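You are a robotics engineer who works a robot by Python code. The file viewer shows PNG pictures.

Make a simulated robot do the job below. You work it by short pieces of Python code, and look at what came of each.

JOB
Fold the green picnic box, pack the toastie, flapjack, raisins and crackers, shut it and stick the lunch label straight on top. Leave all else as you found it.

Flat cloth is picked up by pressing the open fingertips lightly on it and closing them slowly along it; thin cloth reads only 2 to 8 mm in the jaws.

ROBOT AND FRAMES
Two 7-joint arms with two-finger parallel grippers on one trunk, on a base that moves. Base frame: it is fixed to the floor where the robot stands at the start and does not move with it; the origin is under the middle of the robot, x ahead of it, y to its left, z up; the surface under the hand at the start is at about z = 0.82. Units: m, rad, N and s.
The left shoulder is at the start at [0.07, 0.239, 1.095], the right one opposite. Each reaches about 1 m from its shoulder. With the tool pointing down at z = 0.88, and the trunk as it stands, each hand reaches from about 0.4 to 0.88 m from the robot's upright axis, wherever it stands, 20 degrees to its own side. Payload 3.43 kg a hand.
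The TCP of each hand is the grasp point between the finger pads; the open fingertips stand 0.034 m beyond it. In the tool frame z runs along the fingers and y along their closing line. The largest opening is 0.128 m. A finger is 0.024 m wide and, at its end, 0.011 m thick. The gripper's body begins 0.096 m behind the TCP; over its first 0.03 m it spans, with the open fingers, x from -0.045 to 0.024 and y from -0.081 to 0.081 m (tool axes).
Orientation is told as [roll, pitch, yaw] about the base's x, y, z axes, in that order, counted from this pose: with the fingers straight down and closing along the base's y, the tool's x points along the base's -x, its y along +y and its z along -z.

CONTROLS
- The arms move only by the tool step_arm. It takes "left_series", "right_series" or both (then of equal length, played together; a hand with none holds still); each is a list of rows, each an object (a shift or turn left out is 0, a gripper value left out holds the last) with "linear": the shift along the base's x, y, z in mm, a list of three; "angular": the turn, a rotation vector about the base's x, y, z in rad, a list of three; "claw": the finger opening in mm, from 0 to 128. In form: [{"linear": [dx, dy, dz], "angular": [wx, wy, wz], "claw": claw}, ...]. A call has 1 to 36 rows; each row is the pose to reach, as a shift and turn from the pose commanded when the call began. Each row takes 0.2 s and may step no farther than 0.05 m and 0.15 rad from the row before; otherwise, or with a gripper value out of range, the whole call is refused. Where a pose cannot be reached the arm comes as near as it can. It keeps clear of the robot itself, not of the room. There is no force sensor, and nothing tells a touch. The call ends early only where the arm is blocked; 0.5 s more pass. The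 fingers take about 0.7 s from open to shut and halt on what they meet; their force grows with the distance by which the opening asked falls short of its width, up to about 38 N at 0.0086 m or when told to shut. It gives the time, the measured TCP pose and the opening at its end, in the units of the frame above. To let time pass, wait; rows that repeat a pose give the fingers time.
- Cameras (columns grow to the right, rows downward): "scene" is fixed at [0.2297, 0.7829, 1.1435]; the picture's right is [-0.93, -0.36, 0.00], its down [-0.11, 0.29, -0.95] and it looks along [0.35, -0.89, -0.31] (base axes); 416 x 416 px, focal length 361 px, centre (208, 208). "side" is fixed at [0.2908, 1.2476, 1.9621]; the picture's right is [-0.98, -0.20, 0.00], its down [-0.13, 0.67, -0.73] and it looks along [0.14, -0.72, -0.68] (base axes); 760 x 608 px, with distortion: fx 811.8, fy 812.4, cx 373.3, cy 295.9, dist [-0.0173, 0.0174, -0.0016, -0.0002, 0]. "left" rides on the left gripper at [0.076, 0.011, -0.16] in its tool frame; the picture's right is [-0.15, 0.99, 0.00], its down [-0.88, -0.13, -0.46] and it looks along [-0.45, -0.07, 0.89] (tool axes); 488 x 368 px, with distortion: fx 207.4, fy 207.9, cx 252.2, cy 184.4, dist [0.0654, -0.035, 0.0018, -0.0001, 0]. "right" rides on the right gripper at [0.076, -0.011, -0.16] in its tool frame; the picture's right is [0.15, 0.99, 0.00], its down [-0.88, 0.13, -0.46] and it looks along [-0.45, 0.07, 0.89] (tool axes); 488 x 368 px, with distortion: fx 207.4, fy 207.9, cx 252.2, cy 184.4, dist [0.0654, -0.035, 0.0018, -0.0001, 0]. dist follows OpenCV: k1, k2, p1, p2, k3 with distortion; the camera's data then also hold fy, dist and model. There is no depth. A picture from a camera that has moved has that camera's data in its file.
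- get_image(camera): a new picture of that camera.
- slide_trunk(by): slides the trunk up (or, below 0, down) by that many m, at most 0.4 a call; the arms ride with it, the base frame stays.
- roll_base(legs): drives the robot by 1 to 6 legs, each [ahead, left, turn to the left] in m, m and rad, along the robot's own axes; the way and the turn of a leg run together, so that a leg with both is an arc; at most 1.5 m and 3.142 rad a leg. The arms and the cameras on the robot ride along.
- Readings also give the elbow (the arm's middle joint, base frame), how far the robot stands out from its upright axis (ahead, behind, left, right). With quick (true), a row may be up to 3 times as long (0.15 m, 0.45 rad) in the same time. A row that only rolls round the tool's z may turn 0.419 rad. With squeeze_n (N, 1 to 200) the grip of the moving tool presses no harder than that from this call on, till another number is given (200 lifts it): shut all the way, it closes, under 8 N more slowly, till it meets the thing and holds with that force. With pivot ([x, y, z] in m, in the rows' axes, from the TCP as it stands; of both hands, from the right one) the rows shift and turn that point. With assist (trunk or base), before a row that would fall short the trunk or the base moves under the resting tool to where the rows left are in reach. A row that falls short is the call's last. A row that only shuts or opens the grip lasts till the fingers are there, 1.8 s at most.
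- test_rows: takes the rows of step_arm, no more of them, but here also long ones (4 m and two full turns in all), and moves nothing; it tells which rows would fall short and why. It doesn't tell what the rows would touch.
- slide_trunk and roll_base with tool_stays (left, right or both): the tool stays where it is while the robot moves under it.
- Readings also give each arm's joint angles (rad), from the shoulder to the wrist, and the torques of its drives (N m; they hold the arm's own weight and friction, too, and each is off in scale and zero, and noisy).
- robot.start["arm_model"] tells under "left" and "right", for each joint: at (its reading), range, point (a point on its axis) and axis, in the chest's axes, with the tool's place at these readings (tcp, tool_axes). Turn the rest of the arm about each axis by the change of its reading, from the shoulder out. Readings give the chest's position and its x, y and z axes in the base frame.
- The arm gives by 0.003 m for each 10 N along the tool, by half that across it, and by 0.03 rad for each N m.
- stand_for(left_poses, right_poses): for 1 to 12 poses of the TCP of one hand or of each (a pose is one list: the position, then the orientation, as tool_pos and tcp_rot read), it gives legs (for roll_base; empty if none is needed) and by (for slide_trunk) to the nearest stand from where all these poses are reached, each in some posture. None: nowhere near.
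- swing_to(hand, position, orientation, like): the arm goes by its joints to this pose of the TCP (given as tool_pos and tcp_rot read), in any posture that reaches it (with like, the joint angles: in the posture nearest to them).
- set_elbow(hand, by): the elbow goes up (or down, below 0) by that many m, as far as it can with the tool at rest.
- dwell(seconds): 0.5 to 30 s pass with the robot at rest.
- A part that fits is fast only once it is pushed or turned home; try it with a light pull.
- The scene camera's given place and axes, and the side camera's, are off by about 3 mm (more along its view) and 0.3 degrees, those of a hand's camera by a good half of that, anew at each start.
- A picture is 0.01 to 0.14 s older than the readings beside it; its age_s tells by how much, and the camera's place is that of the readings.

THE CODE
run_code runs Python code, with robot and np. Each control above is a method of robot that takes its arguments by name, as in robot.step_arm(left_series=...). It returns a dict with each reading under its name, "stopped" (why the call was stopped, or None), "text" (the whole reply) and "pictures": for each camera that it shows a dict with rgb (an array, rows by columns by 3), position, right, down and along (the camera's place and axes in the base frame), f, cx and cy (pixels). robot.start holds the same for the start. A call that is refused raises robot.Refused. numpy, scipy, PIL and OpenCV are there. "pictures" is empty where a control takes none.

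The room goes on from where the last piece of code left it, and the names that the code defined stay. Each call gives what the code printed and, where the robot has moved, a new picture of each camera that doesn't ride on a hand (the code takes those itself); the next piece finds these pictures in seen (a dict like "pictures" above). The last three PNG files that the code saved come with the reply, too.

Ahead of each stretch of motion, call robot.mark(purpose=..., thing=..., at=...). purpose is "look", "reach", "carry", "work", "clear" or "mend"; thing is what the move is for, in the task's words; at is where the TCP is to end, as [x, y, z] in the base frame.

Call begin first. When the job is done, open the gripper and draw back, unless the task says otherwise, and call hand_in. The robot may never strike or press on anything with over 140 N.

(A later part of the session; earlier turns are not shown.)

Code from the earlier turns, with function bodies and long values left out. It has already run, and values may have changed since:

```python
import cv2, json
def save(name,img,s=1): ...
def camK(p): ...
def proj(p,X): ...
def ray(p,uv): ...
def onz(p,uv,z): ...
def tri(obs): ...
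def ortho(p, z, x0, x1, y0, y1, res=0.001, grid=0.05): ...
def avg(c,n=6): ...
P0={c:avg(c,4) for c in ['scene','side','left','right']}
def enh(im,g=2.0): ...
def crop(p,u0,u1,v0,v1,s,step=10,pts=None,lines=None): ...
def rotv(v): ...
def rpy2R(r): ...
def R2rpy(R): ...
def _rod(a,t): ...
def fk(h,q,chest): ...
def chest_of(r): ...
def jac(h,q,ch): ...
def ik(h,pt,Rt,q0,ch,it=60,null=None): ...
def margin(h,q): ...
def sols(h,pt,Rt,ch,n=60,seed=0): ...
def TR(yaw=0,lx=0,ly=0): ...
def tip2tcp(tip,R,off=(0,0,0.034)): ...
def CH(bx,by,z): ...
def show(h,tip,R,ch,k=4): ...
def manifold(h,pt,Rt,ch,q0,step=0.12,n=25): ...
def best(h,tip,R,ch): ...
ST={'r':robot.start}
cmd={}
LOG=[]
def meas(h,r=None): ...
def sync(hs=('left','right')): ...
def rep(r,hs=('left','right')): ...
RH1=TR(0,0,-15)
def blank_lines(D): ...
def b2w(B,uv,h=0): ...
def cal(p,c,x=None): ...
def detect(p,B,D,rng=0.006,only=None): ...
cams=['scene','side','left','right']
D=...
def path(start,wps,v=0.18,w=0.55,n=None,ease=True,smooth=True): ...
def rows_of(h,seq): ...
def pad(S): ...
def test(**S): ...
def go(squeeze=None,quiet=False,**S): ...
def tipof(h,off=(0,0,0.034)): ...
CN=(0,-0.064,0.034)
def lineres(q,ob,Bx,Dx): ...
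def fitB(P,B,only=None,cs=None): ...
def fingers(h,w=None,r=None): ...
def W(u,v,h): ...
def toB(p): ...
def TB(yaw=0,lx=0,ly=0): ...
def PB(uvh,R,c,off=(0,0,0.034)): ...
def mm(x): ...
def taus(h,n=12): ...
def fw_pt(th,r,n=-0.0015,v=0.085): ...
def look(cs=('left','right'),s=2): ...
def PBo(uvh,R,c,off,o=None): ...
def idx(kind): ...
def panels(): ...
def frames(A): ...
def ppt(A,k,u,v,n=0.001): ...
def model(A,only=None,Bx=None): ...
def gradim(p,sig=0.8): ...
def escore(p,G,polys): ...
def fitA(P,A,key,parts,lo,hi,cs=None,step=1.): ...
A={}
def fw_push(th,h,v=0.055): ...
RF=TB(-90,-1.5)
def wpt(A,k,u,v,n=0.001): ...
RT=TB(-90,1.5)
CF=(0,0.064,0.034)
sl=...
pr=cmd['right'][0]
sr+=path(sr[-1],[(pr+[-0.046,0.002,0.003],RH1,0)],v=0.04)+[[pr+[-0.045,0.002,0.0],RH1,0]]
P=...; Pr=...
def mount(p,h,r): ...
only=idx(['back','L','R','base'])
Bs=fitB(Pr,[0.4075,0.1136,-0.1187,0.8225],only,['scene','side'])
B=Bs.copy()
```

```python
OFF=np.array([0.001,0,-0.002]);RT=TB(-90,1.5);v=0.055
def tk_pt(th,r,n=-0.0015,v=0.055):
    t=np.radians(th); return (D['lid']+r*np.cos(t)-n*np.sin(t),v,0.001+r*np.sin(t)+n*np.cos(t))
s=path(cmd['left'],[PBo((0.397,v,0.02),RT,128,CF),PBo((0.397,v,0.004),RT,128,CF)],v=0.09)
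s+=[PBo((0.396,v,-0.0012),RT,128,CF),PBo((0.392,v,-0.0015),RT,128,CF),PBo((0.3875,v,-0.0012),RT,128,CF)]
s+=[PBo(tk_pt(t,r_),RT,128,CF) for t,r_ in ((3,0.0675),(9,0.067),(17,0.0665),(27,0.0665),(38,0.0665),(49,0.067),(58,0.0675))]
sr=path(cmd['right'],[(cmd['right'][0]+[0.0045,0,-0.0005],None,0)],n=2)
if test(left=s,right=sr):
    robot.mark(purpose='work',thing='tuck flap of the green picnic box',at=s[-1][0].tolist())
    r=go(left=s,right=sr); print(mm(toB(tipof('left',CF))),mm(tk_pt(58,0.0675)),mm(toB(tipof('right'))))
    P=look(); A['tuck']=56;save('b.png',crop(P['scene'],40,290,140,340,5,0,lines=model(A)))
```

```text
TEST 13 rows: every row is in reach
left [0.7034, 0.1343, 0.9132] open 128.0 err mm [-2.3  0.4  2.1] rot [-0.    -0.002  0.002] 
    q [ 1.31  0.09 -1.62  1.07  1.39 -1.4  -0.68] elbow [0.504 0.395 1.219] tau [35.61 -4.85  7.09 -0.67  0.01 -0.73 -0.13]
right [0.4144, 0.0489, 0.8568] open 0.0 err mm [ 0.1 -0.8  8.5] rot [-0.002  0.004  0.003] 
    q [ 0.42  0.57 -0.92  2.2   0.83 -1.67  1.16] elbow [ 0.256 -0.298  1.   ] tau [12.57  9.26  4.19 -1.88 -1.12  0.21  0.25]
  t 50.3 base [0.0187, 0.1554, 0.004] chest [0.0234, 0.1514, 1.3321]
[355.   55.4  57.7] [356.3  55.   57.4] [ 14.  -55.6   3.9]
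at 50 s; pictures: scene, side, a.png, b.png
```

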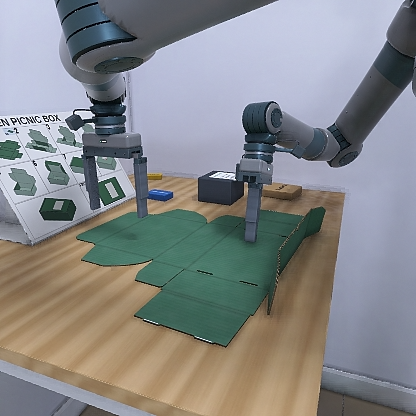

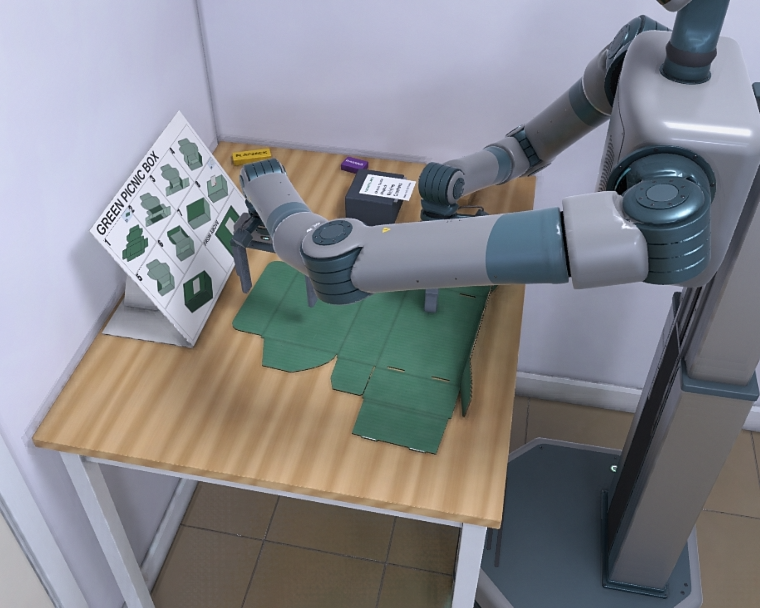

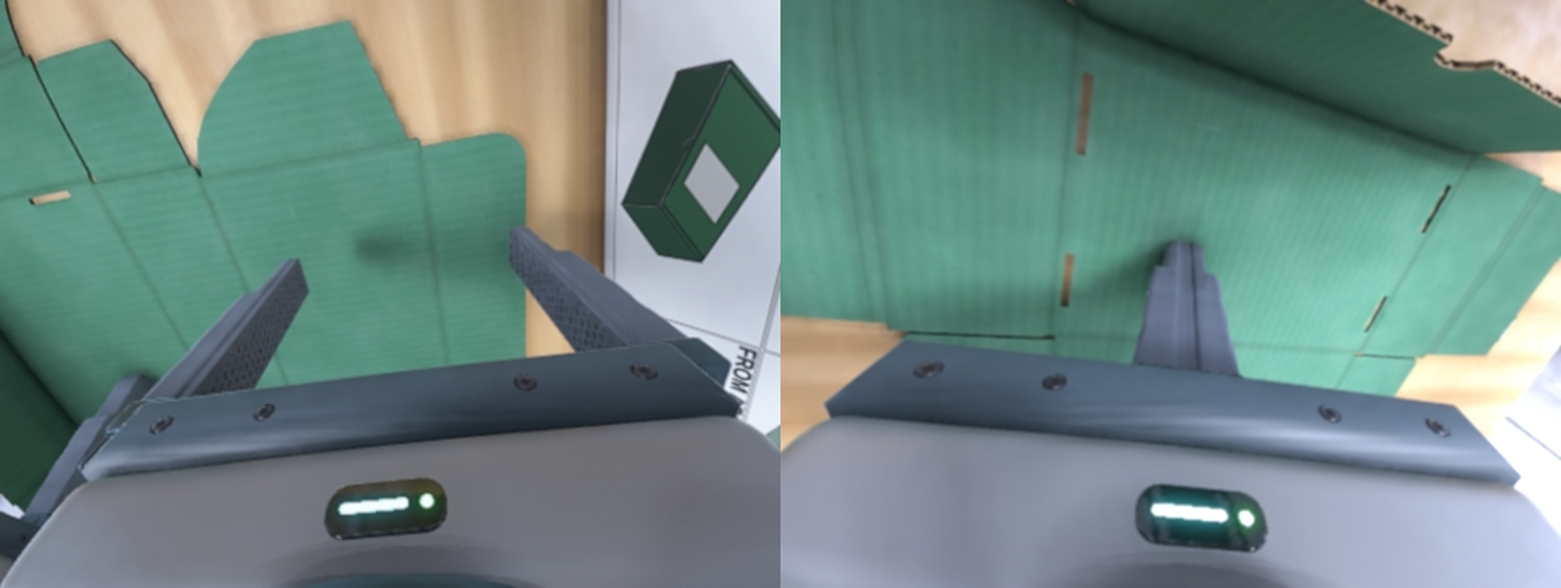

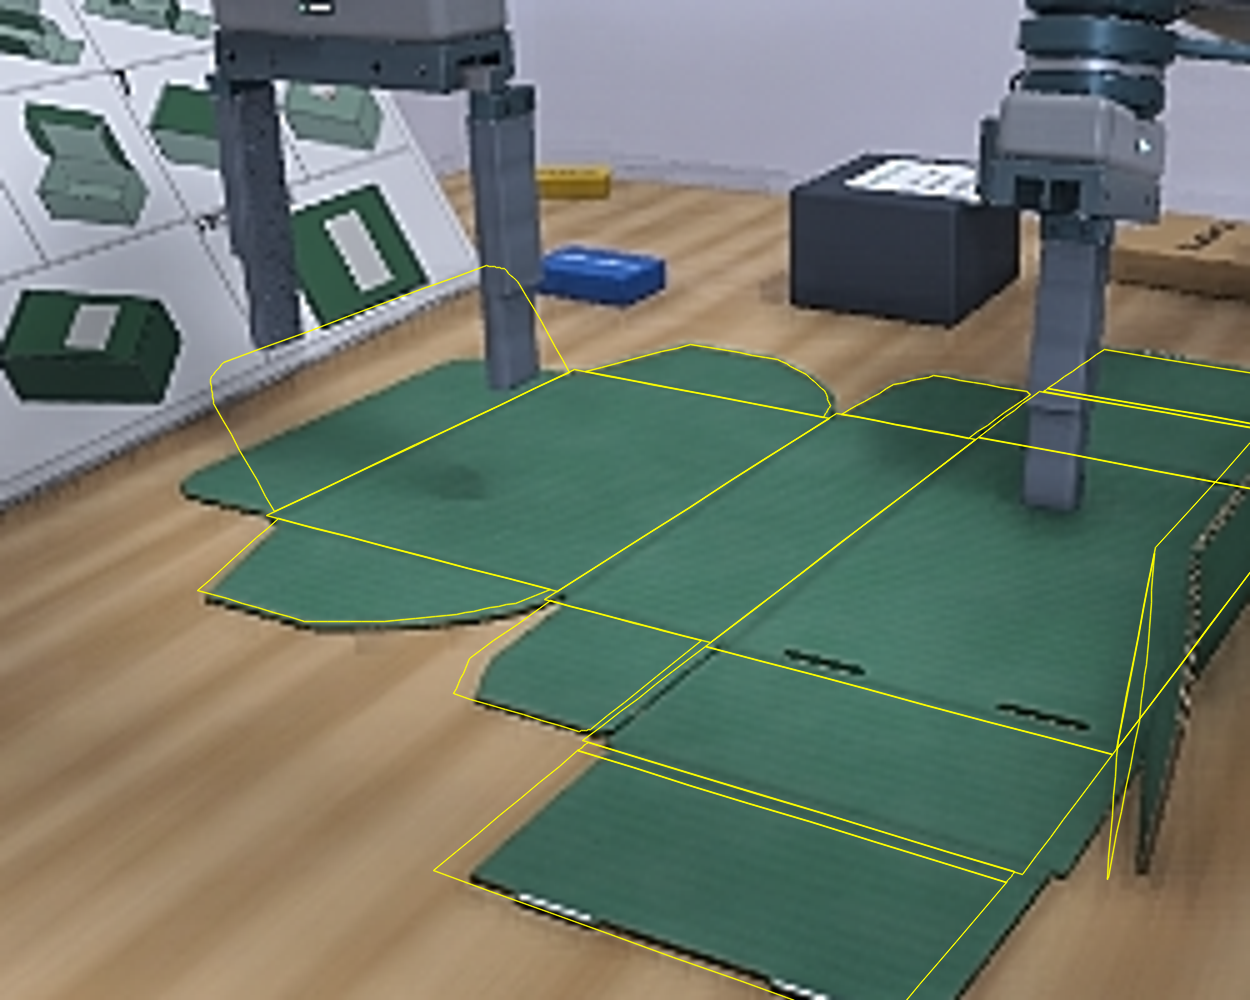

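```python
Pr={c:avg(c,4) for c in cams};Bo=B.copy()
B=fitB(Pr,B+[-0.002,0,0.03,0],only,['scene','side']);fitB(Pr,B,only,['left']);fitB(Pr,B,only,['right'])
for uv in [(0.014,-0.055),(0.39,0.055),(0,0)]: print(uv,mm(b2w(B,uv)[0]-b2w(Bo,uv)[0]))
P={c:cal(Pr[c],c) for c in cams}
fitA(P,A,'front',['front'],70,100,cs=['scene','right'],step=.5);fitA(P,A,'tuck',['tuck'],-2,10,cs=['scene'],step=.5)
save('a.png',crop(P['scene'],60,170,195,275,12,0))
print(LOG[-1])
```

```text
B [0.4002, 0.1139, -0.0986, 0.8225] n 66 rms 0.52
B [0.3992, 0.1118, -0.095, 0.8225] n 24 rms 0.65
B [0.4007, 0.1119, -0.0961, 0.8225] n 12 rms 1.14
(0.014, -0.055) [-5.5 -0.4  0. ]
(0.39, 0.055) [-7.  8.  0.]
(0, 0) [-6.8 -0.5  0. ]
front 81.0 {'scene': 80.0, 'right': 99.5}
tuck 0.0 {'scene': 0.0}
clock: 50.3
left_tool_pos: [0.7034, 0.1343, 0.9132]
left_tcp_rot: [-0.024, 0.0, -1.689]
left_opening: 0.128
left_joint angles: [1.309, 0.089, -1.62, 1.072, 1.391, -1.398, -0.684]
left_joint torques: [35.61, -4.85, 7.09, -0.67, 0.01, -0.73, -0.13]
left_elbow: [0.5038, 0.3954, 1.2193]
right_tool_pos: [0.4144, 0.0489, 0.8568]
right_tcp_rot: [0.26, 0.004, 0.003]
right_opening: 0.0
right_joint angles: [0.417, 0.574, -0.923, 2.197, 0.833, -1.667, 1.164]
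right_joint torques: [12.57, 9.26, 4.19, -1.88, -1.12, 0.21, 0.25]
right_elbow: [0.2562, -0.2978, 1.0001]
left joints allow a turn about the tool's z of: [2.269, -4.189]
right joints allow a turn about the tool's z of: [2.269, -5.236]
trunk travel left (down, up): [-0.814, 0.126]
robot x, y, heading: [0.0187, 0.1554, 0.004]
stands out: [0.769, 0.299, 0.319, 0.535]
chest position: [0.0234, 0.1514, 1.3321]
chest axes: [[1.0, -0.0029, -0.0023], [0.0029, 1.0, 0.0008], [0.0023, -0.0008, 1.0]]
at 50 s; pictures: a.png
```

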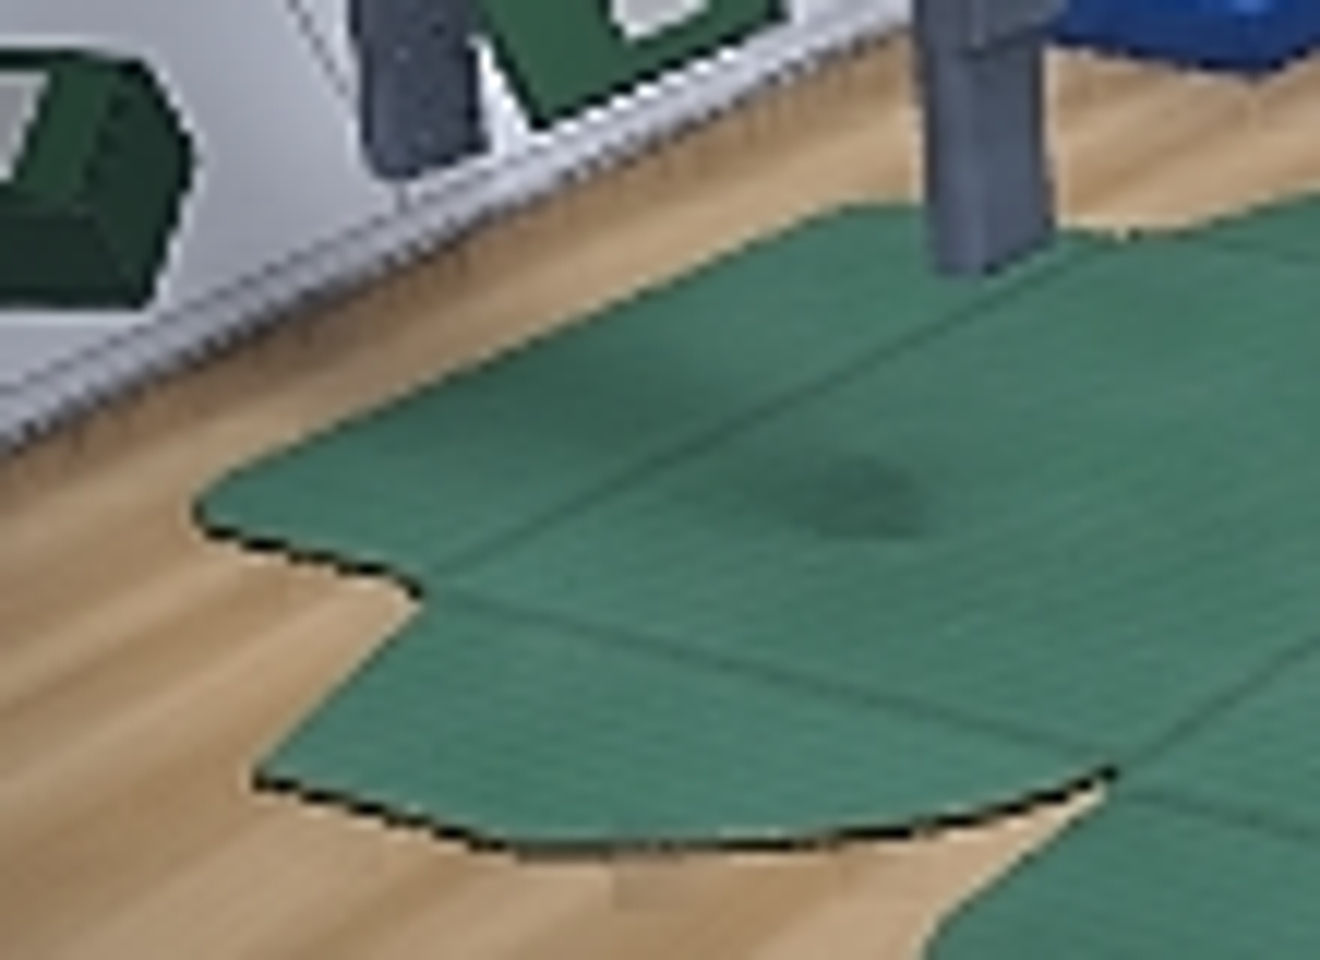

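```python
B=np.array([0.4000,0.1130,-0.097,0.8225]);RT=TB(-90,2.2);v=0.03
OFF=np.array([0.0015,0,-0.0019])
s=path(cmd['left'],[PBo((0.392,0.035,0.03),RT,128,CF),PBo((0.398,v,0.012),RT,128,CF),PBo((0.397,v,0.0005),RT,128,CF)],v=0.08)
sr=path(cmd['right'],[(cmd['right'][0]+[0,0,-0.0035],None,0)],n=3)
if test(left=s,right=sr):
    robot.mark(purpose='mend',thing='tuck flap of the green picnic box',at=s[-1][0].tolist())
    r=go(left=s,right=sr); print(mm(toB(tipof('left',CF))),mm(toB(tipof('left',CN))),mm(toB(tipof('right'))))
    P=look(); save('b.png',crop(P['left'],280,370,110,210,10,10));save('c.png',crop(P['scene'],60,170,195,275,10,0))
```

```text
TEST 6 rows: every row is in reach
left [0.7352, 0.11, 0.8576] open 128.0 err mm [-2.  -0.5  2.6] rot [-0.004 -0.002 -0.003] 
    q [ 1.23 -0.1  -1.6   0.63  1.39 -1.33 -0.91] elbow [0.487 0.314 1.19 ] tau [35.11 -7.39  4.56  1.12 -0.06 -0.72 -0.21]
right [0.4144, 0.0489, 0.8566] open 0.0 err mm [ 0.1 -0.8 11.8] rot [0.    0.002 0.003] 
    q [ 0.42  0.58 -0.92  2.2   0.83 -1.66  1.16] elbow [ 0.258 -0.302  0.999] tau [ 8.45 10.04  1.64 -5.14 -1.32  0.26  0.25]
  t 52.0 base [0.019, 0.1555, 0.004] chest [0.023, 0.1511, 1.3321]
[396.6  29.1   1.3] [268.7  29.6   5.9] [ 19.6 -53.6   3.8]
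at 52 s; pictures: scene, side, a.png, b.png, c.png
```

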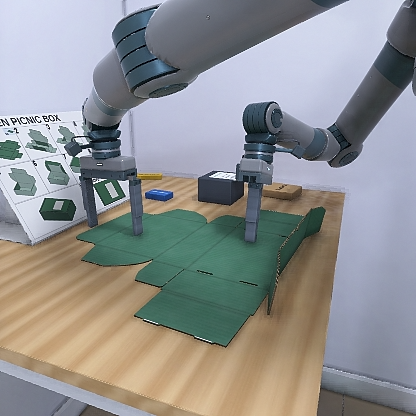

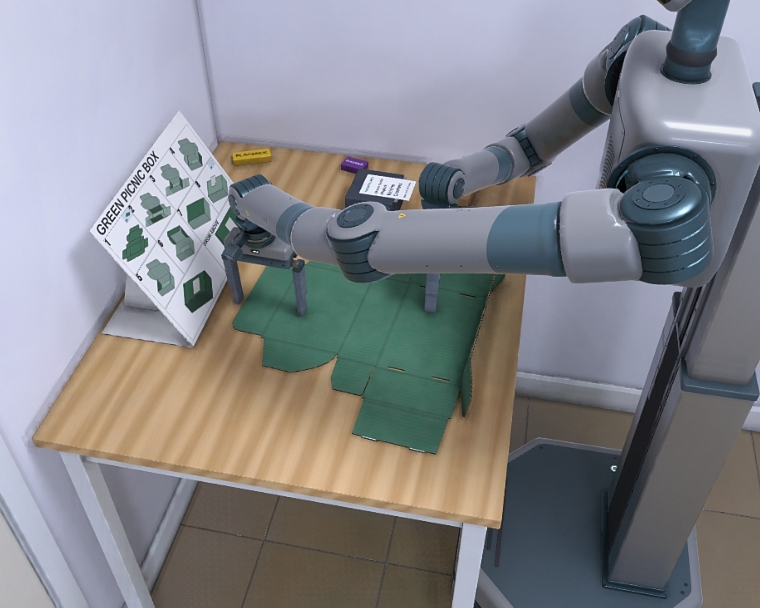

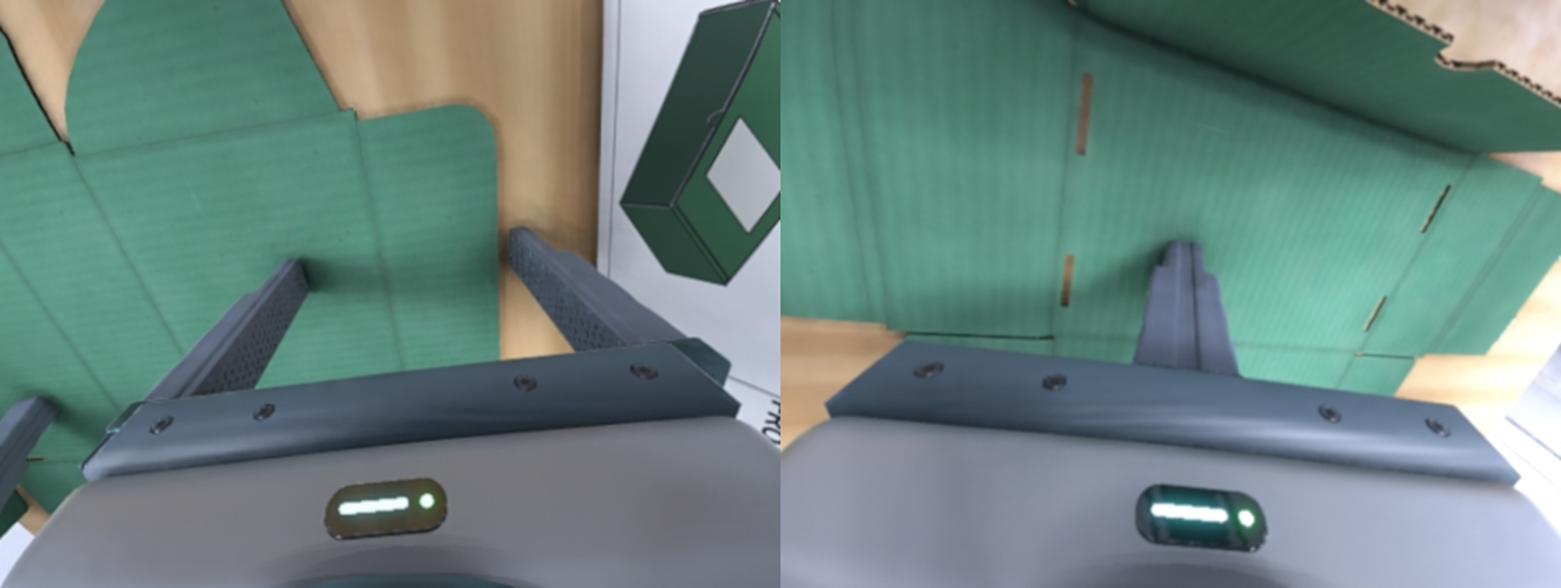

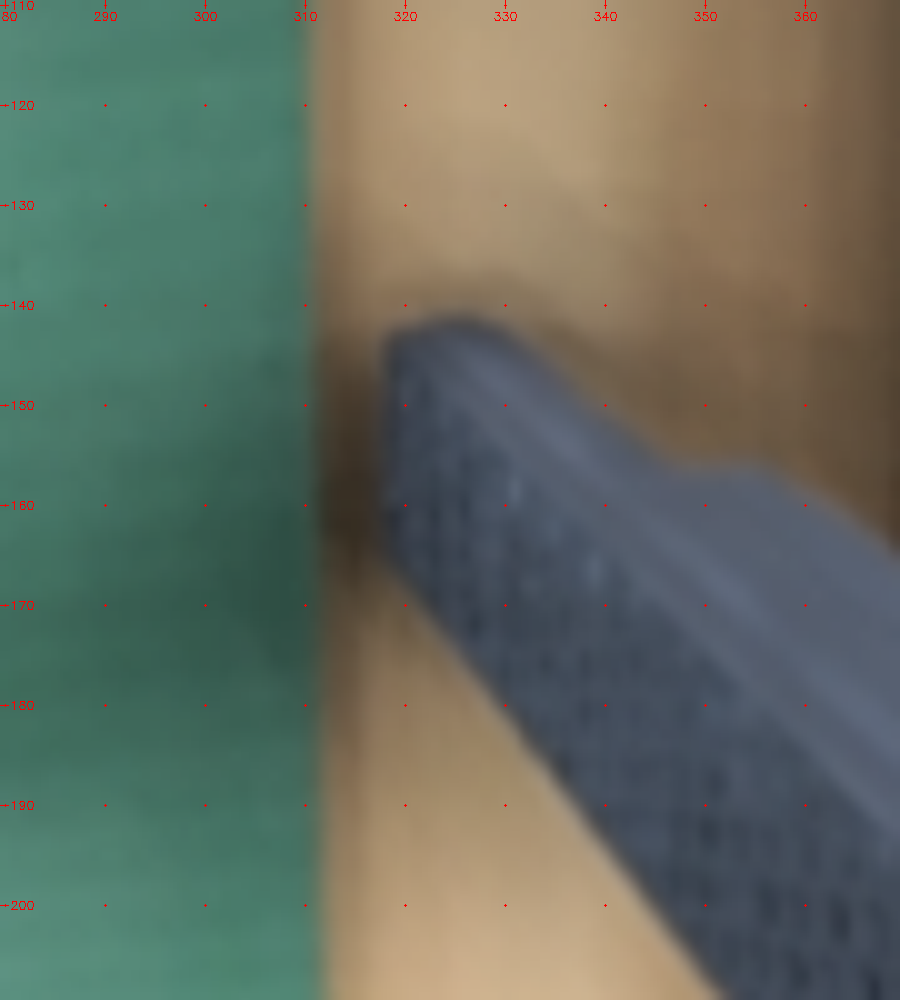

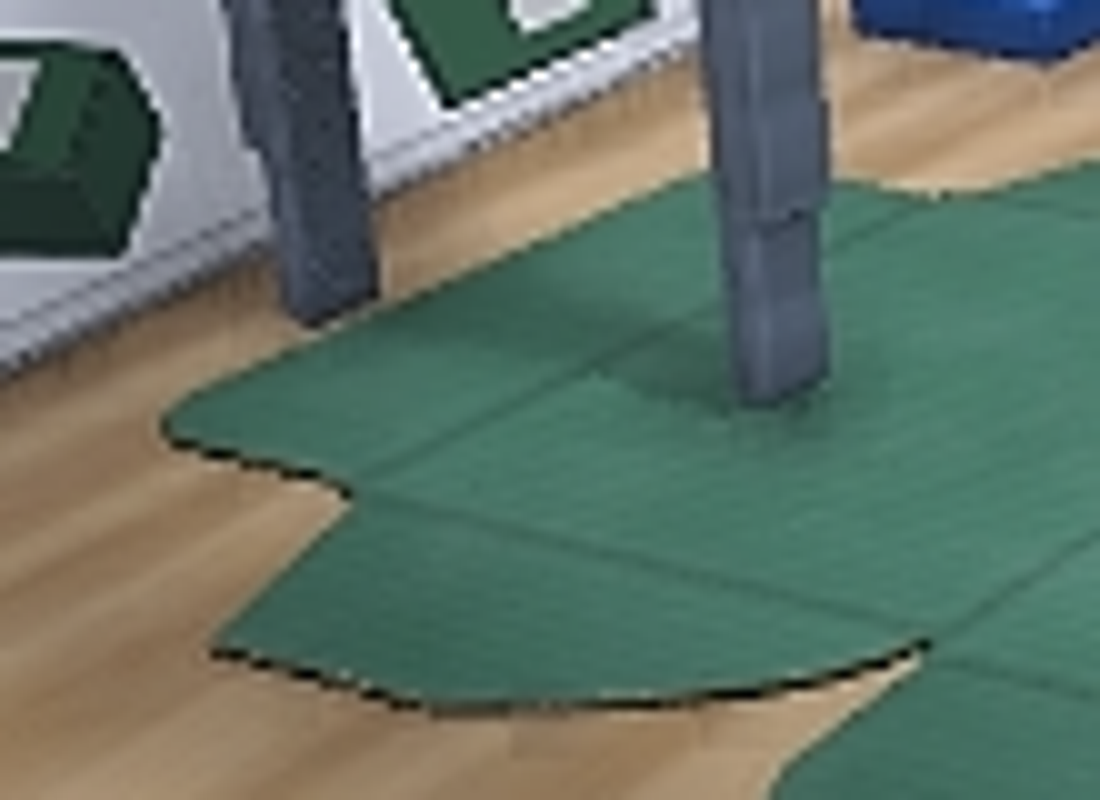

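```python
s=[PBo((0.394,v,-0.0008),RT,128,CF),PBo((0.390,v,-0.0008),RT,128,CF),PBo((0.3875,v,-0.0008),RT,128,CF)]
robot.mark(purpose='work',thing='tuck flap of the green picnic box',at=s[-1][0].tolist())
Pa=P
r=go(left=s); print(mm(toB(tipof('left',CF))),mm(toB(tipof('left',CN))),mm(toB(tipof('right'))))
P={c:cal(avg(c,2),c) for c in cams}; save('b.png',crop(P['left'],280,370,110,210,10,10));save('c.png',crop(P['scene'],60,170,195,275,10,0))
def shift(a,b,box):
    u0,u1,v0,v1=box;f=lambda p:cv2.cvtColor(p['rgb'][v0:v1,u0:u1],cv2.COLOR_RGB2GRAY).astype(np.float32)
    M=np.eye(2,3,dtype=np.float32);return cv2.findTransformECC(f(a),f(b),M,cv2.MOTION_TRANSLATION)[1][:,2]
print('blank shift px (right cam, scene)',shift(Pa['right'],P['right'],(170,215,35,110)),shift(Pa['scene'],P['scene'],(120,170,265,330)))
```

```text
left [0.7279, 0.1109, 0.8547] open 128.0 err mm [ 0.2 -0.5  1. ] rot [-0.003 -0.013 -0.003] 
    q [ 1.23 -0.07 -1.61  0.73  1.37 -1.32 -0.85] elbow [0.491 0.33  1.188] tau [29.77 -5.37  2.79 -0.17  0.69 -1.71  0.02]
right [0.4144, 0.0489, 0.8566] open 0.0 err mm [ 0.1 -0.8 11.8] rot [0.    0.004 0.003] 
    q [ 0.42  0.58 -0.92  2.2   0.83 -1.66  1.16] elbow [ 0.258 -0.302  0.999] tau [ 8.35 10.32  3.24 -4.66 -1.41  0.14  0.2 ]
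  t 52.9 base [0.019, 0.1554, 0.004] chest [0.0235, 0.151, 1.3322]
[389.7  29.4  -0.9] [261.7  29.8   2.3] [ 19.5 -53.7   3.8]
blank shift px (right cam, scene) [ 0.025 -0.069] [-0.07   0.041]
at 53 s; pictures: scene, side, b.png, c.png
```

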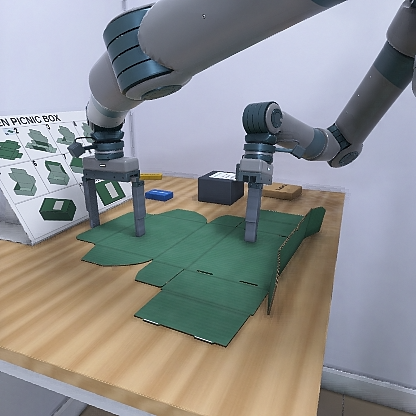

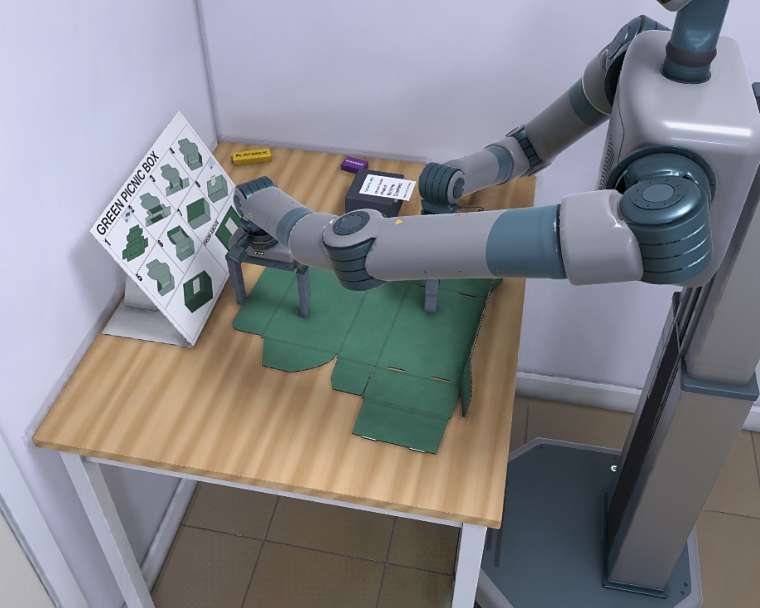

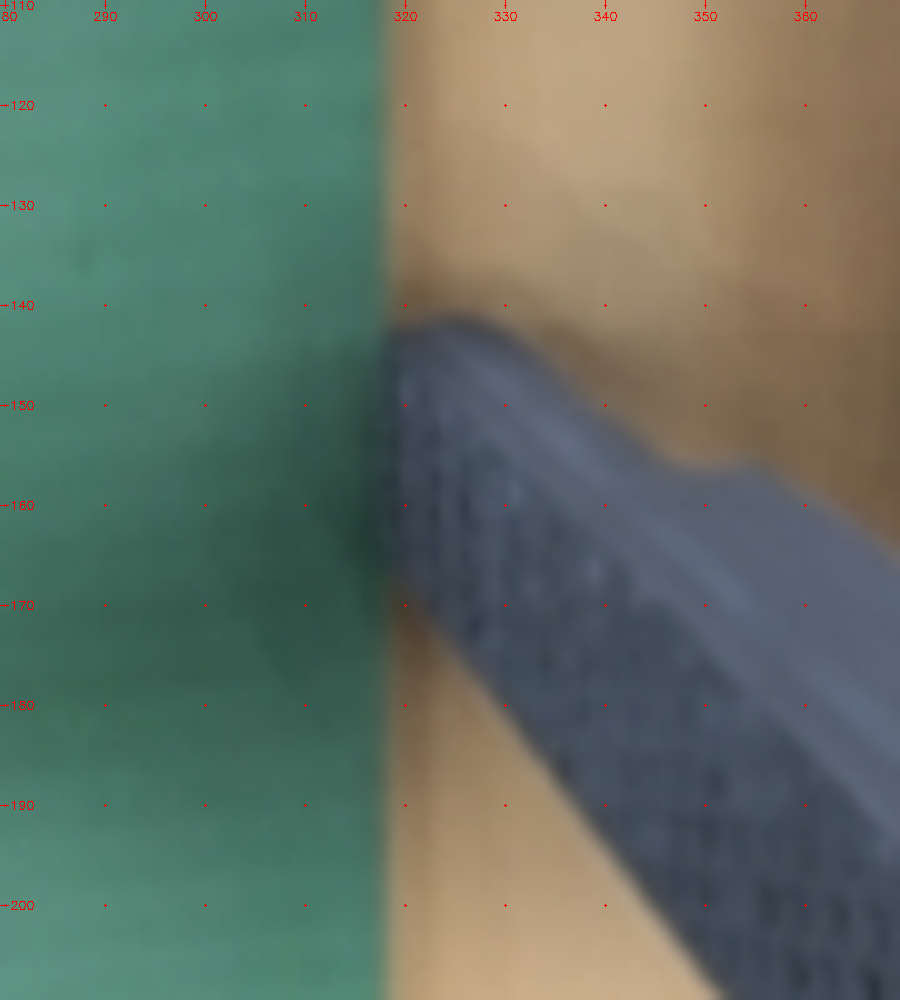

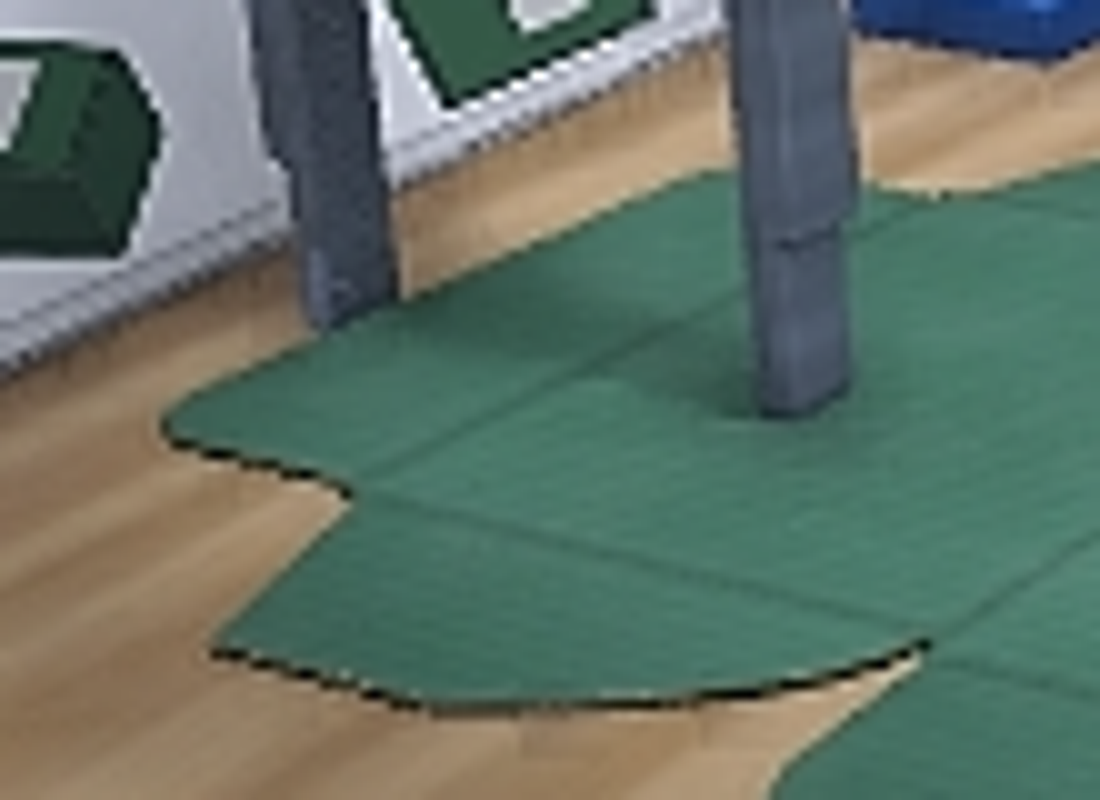

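```python
s=[PBo(tk_pt(t,r_,v=v),RT,128,CF) for t,r_ in ((3,0.0678),(8,0.0672),(14,0.0668),(20,0.0665))]
robot.mark(purpose='work',thing='tuck flap of the green picnic box',at=s[-1][0].tolist())
r=go(left=s); print(mm(toB(tipof('left',CF))),mm(tk_pt(20,0.0665)),mm(toB(tipof('right'))))
P={c:cal(avg(c,2),c) for c in cams}; save('b.png',crop(P['left'],200,400,60,240,5,0));save('c.png',crop(P['scene'],60,200,180,275,9,0))
print('blank shift px (right cam, scene)',shift(Pa['right'],P['right'],(170,215,35,110)),shift(Pa['scene'],P['scene'],(120,170,265,330)))
```

```text
left [0.7257, 0.1122, 0.881] open 128.0 err mm [3.2 0.3 4.1] rot [-0.004 -0.019  0.002] 
    q [ 1.26 -0.03 -1.63  0.82  1.39 -1.34 -0.78] elbow [0.495 0.344 1.201] tau [27.76 -7.62  2.89  2.29  2.2  -2.5  -0.12]
right [0.4143, 0.0491, 0.8566] open 0.0 err mm [-0.  -0.6 11.8] rot [0.004 0.006 0.006] 
    q [ 0.41  0.58 -0.92  2.2   0.83 -1.66  1.16] elbow [ 0.255 -0.3    1.001] tau [ 9.81 11.35  3.   -4.49 -1.5   0.19  0.27]
  t 54.2 base [0.019, 0.1555, 0.004] chest [0.0236, 0.1501, 1.335]
[387.6  30.8  25.8] [382.3  55.   22.3] [ 19.3 -53.3   3.8]
blank shift px (right cam, scene) [-0.116 -0.138] [0.198 0.333]
at 54 s; pictures: scene, side, b.png, c.png
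```

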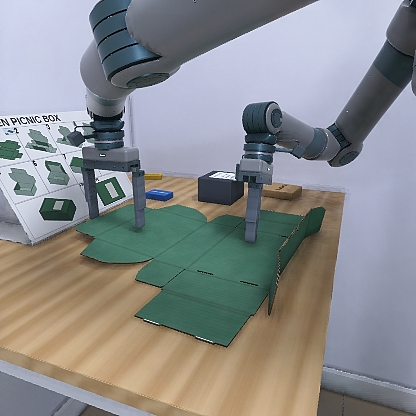

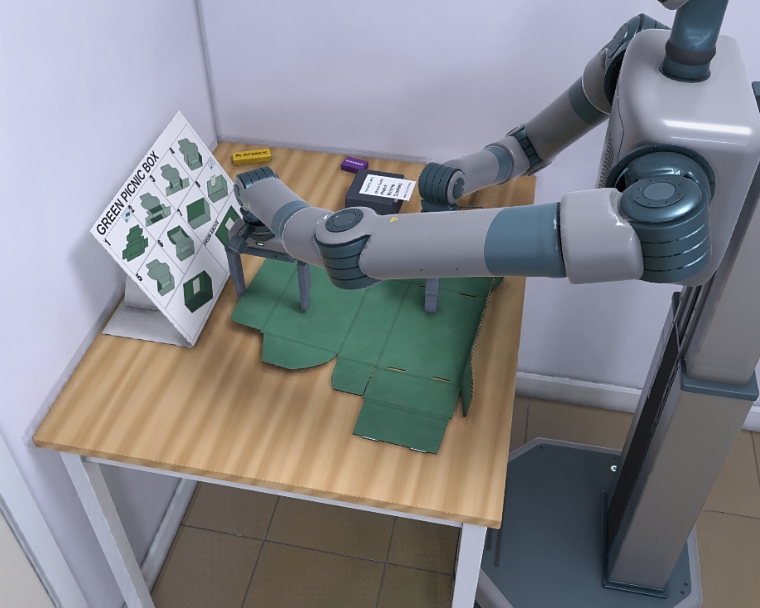

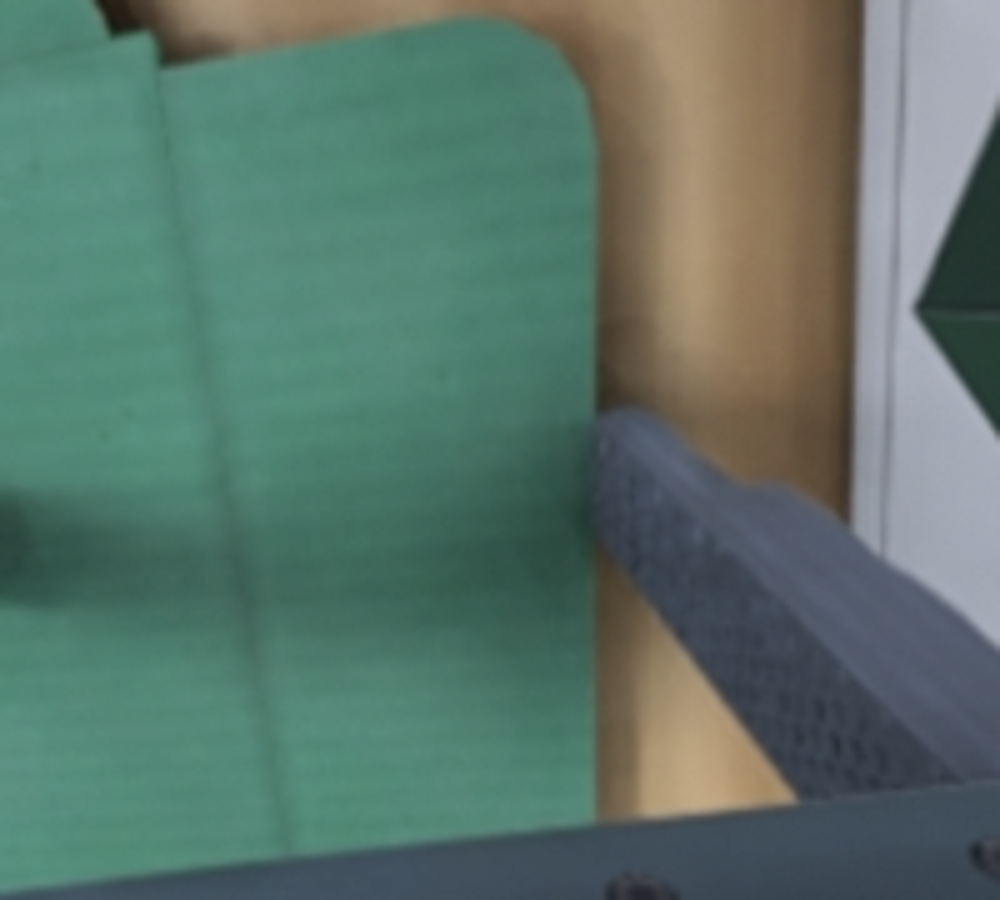

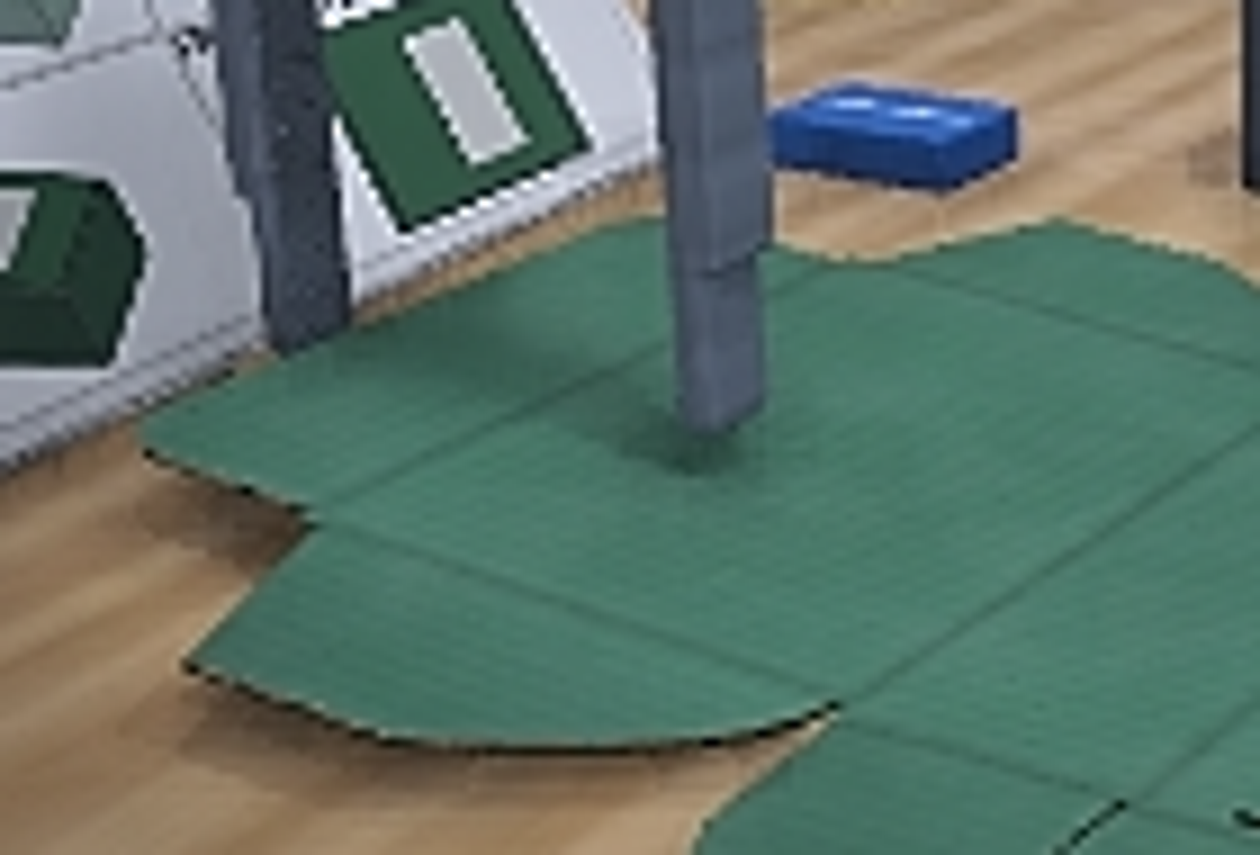

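```python
s=[PBo(tk_pt(t,r_,v=v),TB(-90,lx),128,CF) for t,r_,lx in ((20,0.0665,0),(20,0.0665,-3),(21,0.0665,-6),(26,0.0665,-9),(33,0.0665,-11.5),(41,0.0665,-10),(49,0.0668,-6),(55,0.067,-3))]
if test(left=s):
    robot.mark(purpose='work',thing='tuck flap of the green picnic box',at=s[-1][0].tolist())
    r=go(left=s); print(mm(toB(tipof('left',CF))),mm(tk_pt(55,0.067)),mm(toB(tipof('right'))))
    P={c:cal(avg(c,2),c) for c in cams}; A['tuck']=53;save('b.png',crop(P['left'],100,400,30,240,4,0));save('c.png',crop(P['scene'],60,200,160,275,9,0,lines=model(A,['tuck','lid'])))
    print('blank shift px (right cam, scene)',shift(Pa['right'],P['right'],(170,215,35,110)),shift(Pa['scene'],P['scene'],(120,170,265,330)))
```

```text
TEST 8 rows: every row is in reach
left [0.695, 0.1145, 0.9061] open 128.0 err mm [-1.3  0.   2.4] rot [ 0.001  0.001 -0.001] 
    q [ 1.3   0.09 -1.64  1.16  1.31 -1.35 -0.56] elbow [0.503 0.396 1.216] tau [34.65 -4.35  7.22  0.47 -0.08 -0.63 -0.09]
right [0.4141, 0.0492, 0.8566] open 0.0 err mm [-0.2 -0.5 11.8] rot [0.002 0.004 0.006] 
    q [ 0.41  0.58 -0.92  2.19  0.83 -1.66  1.16] elbow [ 0.256 -0.299  0.999] tau [ 9.45 10.21  2.5  -4.54 -1.32  0.25  0.33]
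  t 56.5 base [0.019, 0.1555, 0.004] chest [0.0213, 0.1508, 1.3352]
[359.1  30.   55.4] [358.9  55.   55. ] [ 19.2 -53.3   3.8]
blank shift px (right cam, scene) [-0.364  0.039] [0.62  0.525]
at 57 s; pictures: scene, side, b.png, c.png
```

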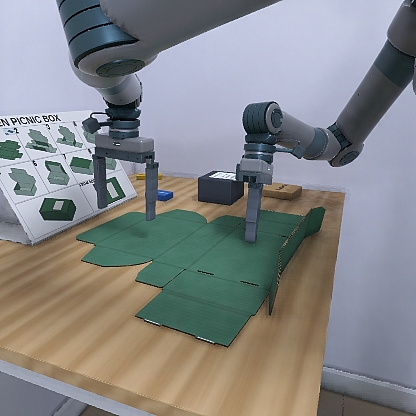

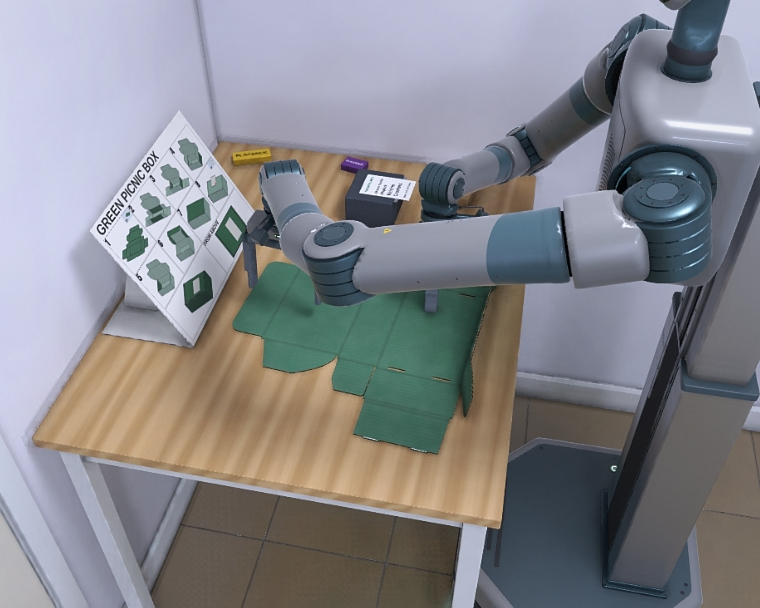

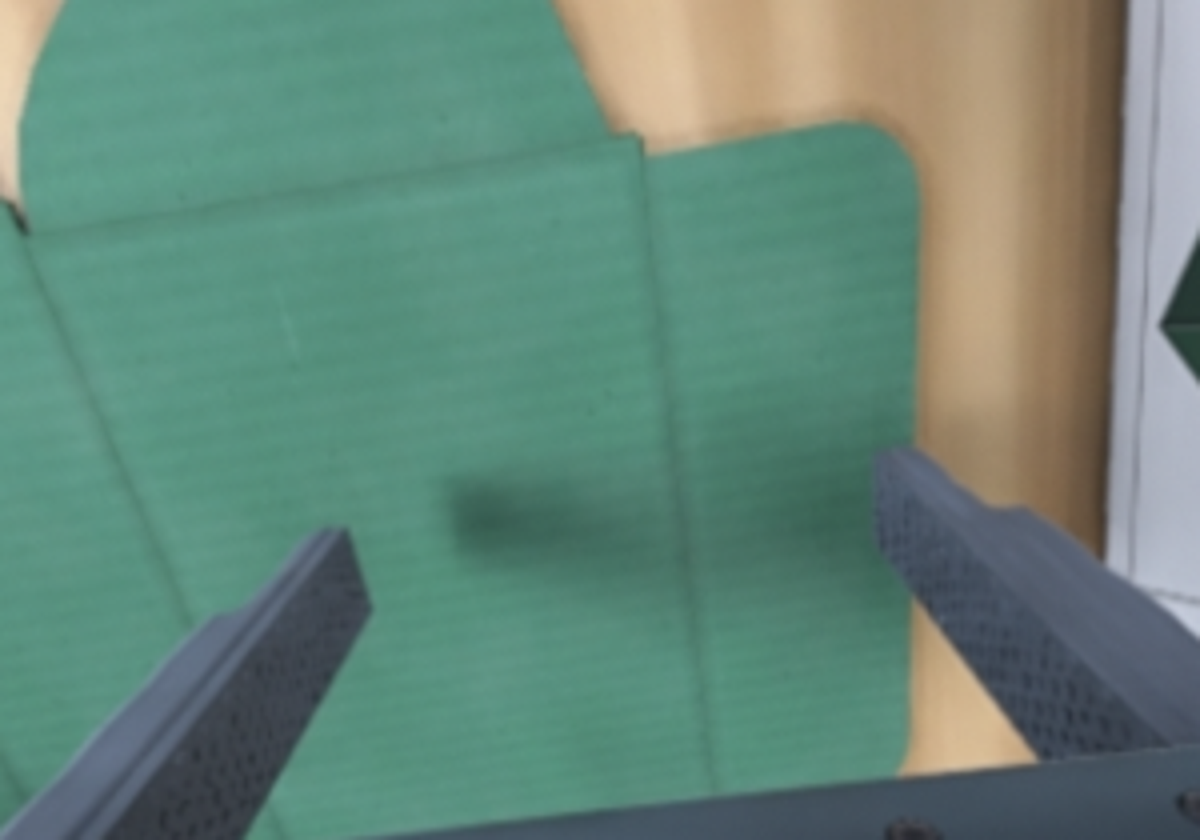

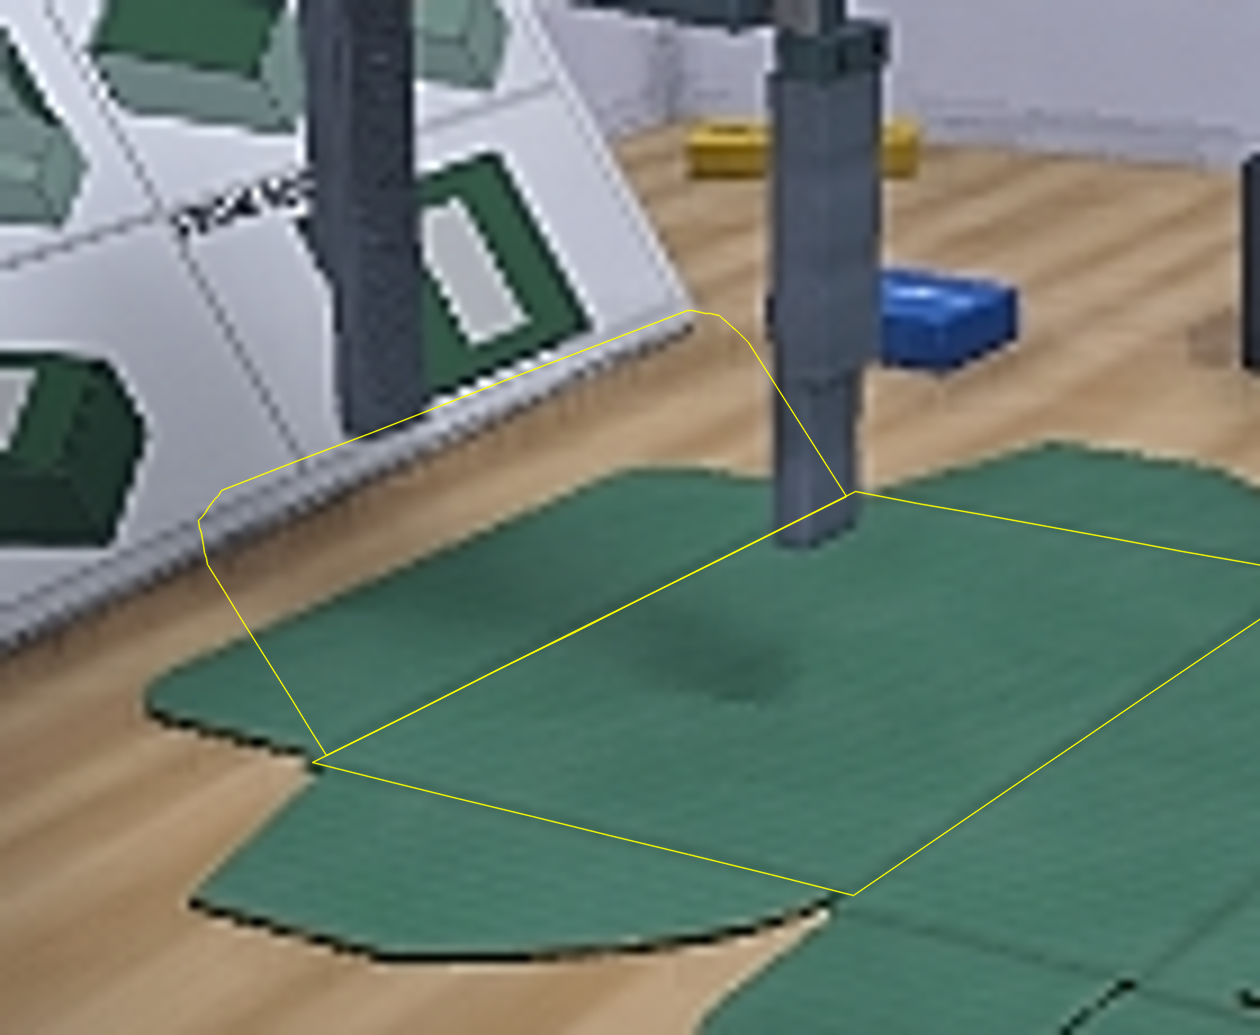

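```python
Pr={c:avg(c,3) for c in cams};Bq=fitB(Pr,B,only,['scene','side']);Bl=fitB(Pr,B,only,['left'])
B=(2*Bq+Bl)/3;RT=TB(-90,2.2);v=0.03;A['tuck']=0
def lid_pt(th,r,n=-0.0015,v=0.03):
    t=np.radians(th); return (D['bw']+r*np.cos(t)-n*np.sin(t),v,0.001+r*np.sin(t)+n*np.cos(t))
s=path(cmd['left'],[PBo((0.392,v,0.03),RT,128,CF),PBo((0.398,v,0.012),RT,128,CF),PBo((0.397,v,0.0005),RT,128,CF)],v=0.08)
s+=[PBo((0.394,v,-0.0008),RT,128,CF),PBo((0.390,v,-0.0008),RT,128,CF),PBo((0.3875,v,-0.0008),RT,128,CF)]
s+=[PBo(lid_pt(t,r_),TB(-90,lx),128,CF) for t,r_,lx in ((1,0.2272,2.2),(2.6,0.2265,2.2),(5,0.226,2.5),(8.5,0.2255,3),(13,0.2255,4),(18,0.2255,5),(23,0.2255,6),(26,0.2255,7))]
if test(left=s):
    robot.mark(purpose='mend',thing='lid of the green picnic box',at=s[-1][0].tolist())
    r=go(left=s); print(mm(toB(tipof('left',CF))),mm(lid_pt(26,0.2255)),mm(toB(tipof('right'))))
    P={c:cal(avg(c,2),c) for c in cams}; A['lid']=26;save('c.png',crop(P['scene'],50,250,120,300,6,0,lines=model(A,['tuck','lid','back'])))
```

```text
B [0.3995, 0.1142, -0.092, 0.8225] n 61 rms 0.53
B [0.3992, 0.1121, -0.0885, 0.8225] n 21 rms 0.67
TEST 17 rows: every row is in reach
left [0.7082, 0.1173, 0.9612] open 128.0 err mm [2.2 1.4 3. ] rot [-0.007 -0.031  0.003] 
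    q [ 1.37  0.04 -1.59  0.99  1.48 -1.5  -0.7 ] elbow [0.512 0.376 1.248] tau [28.79 -5.74  3.86  2.24  2.33 -2.31 -0.16]
right [0.4138, 0.0496, 0.8566] open 0.0 err mm [-0.5 -0.1 11.8] rot [0.006 0.008 0.009] 
    q [ 0.41  0.58 -0.92  2.2   0.83 -1.66  1.16] elbow [ 0.257 -0.298  0.998] tau [ 8.94 12.22  4.14 -5.57 -1.59  0.03  0.28]
  t 60.5 base [0.019, 0.1555, 0.004] chest [0.0238, 0.1502, 1.3333]
[367.9  31.8 101.5] [363.   30.   98.5] [ 19.  -53.4   3.8]
at 60 s; pictures: scene, side, c.png
```

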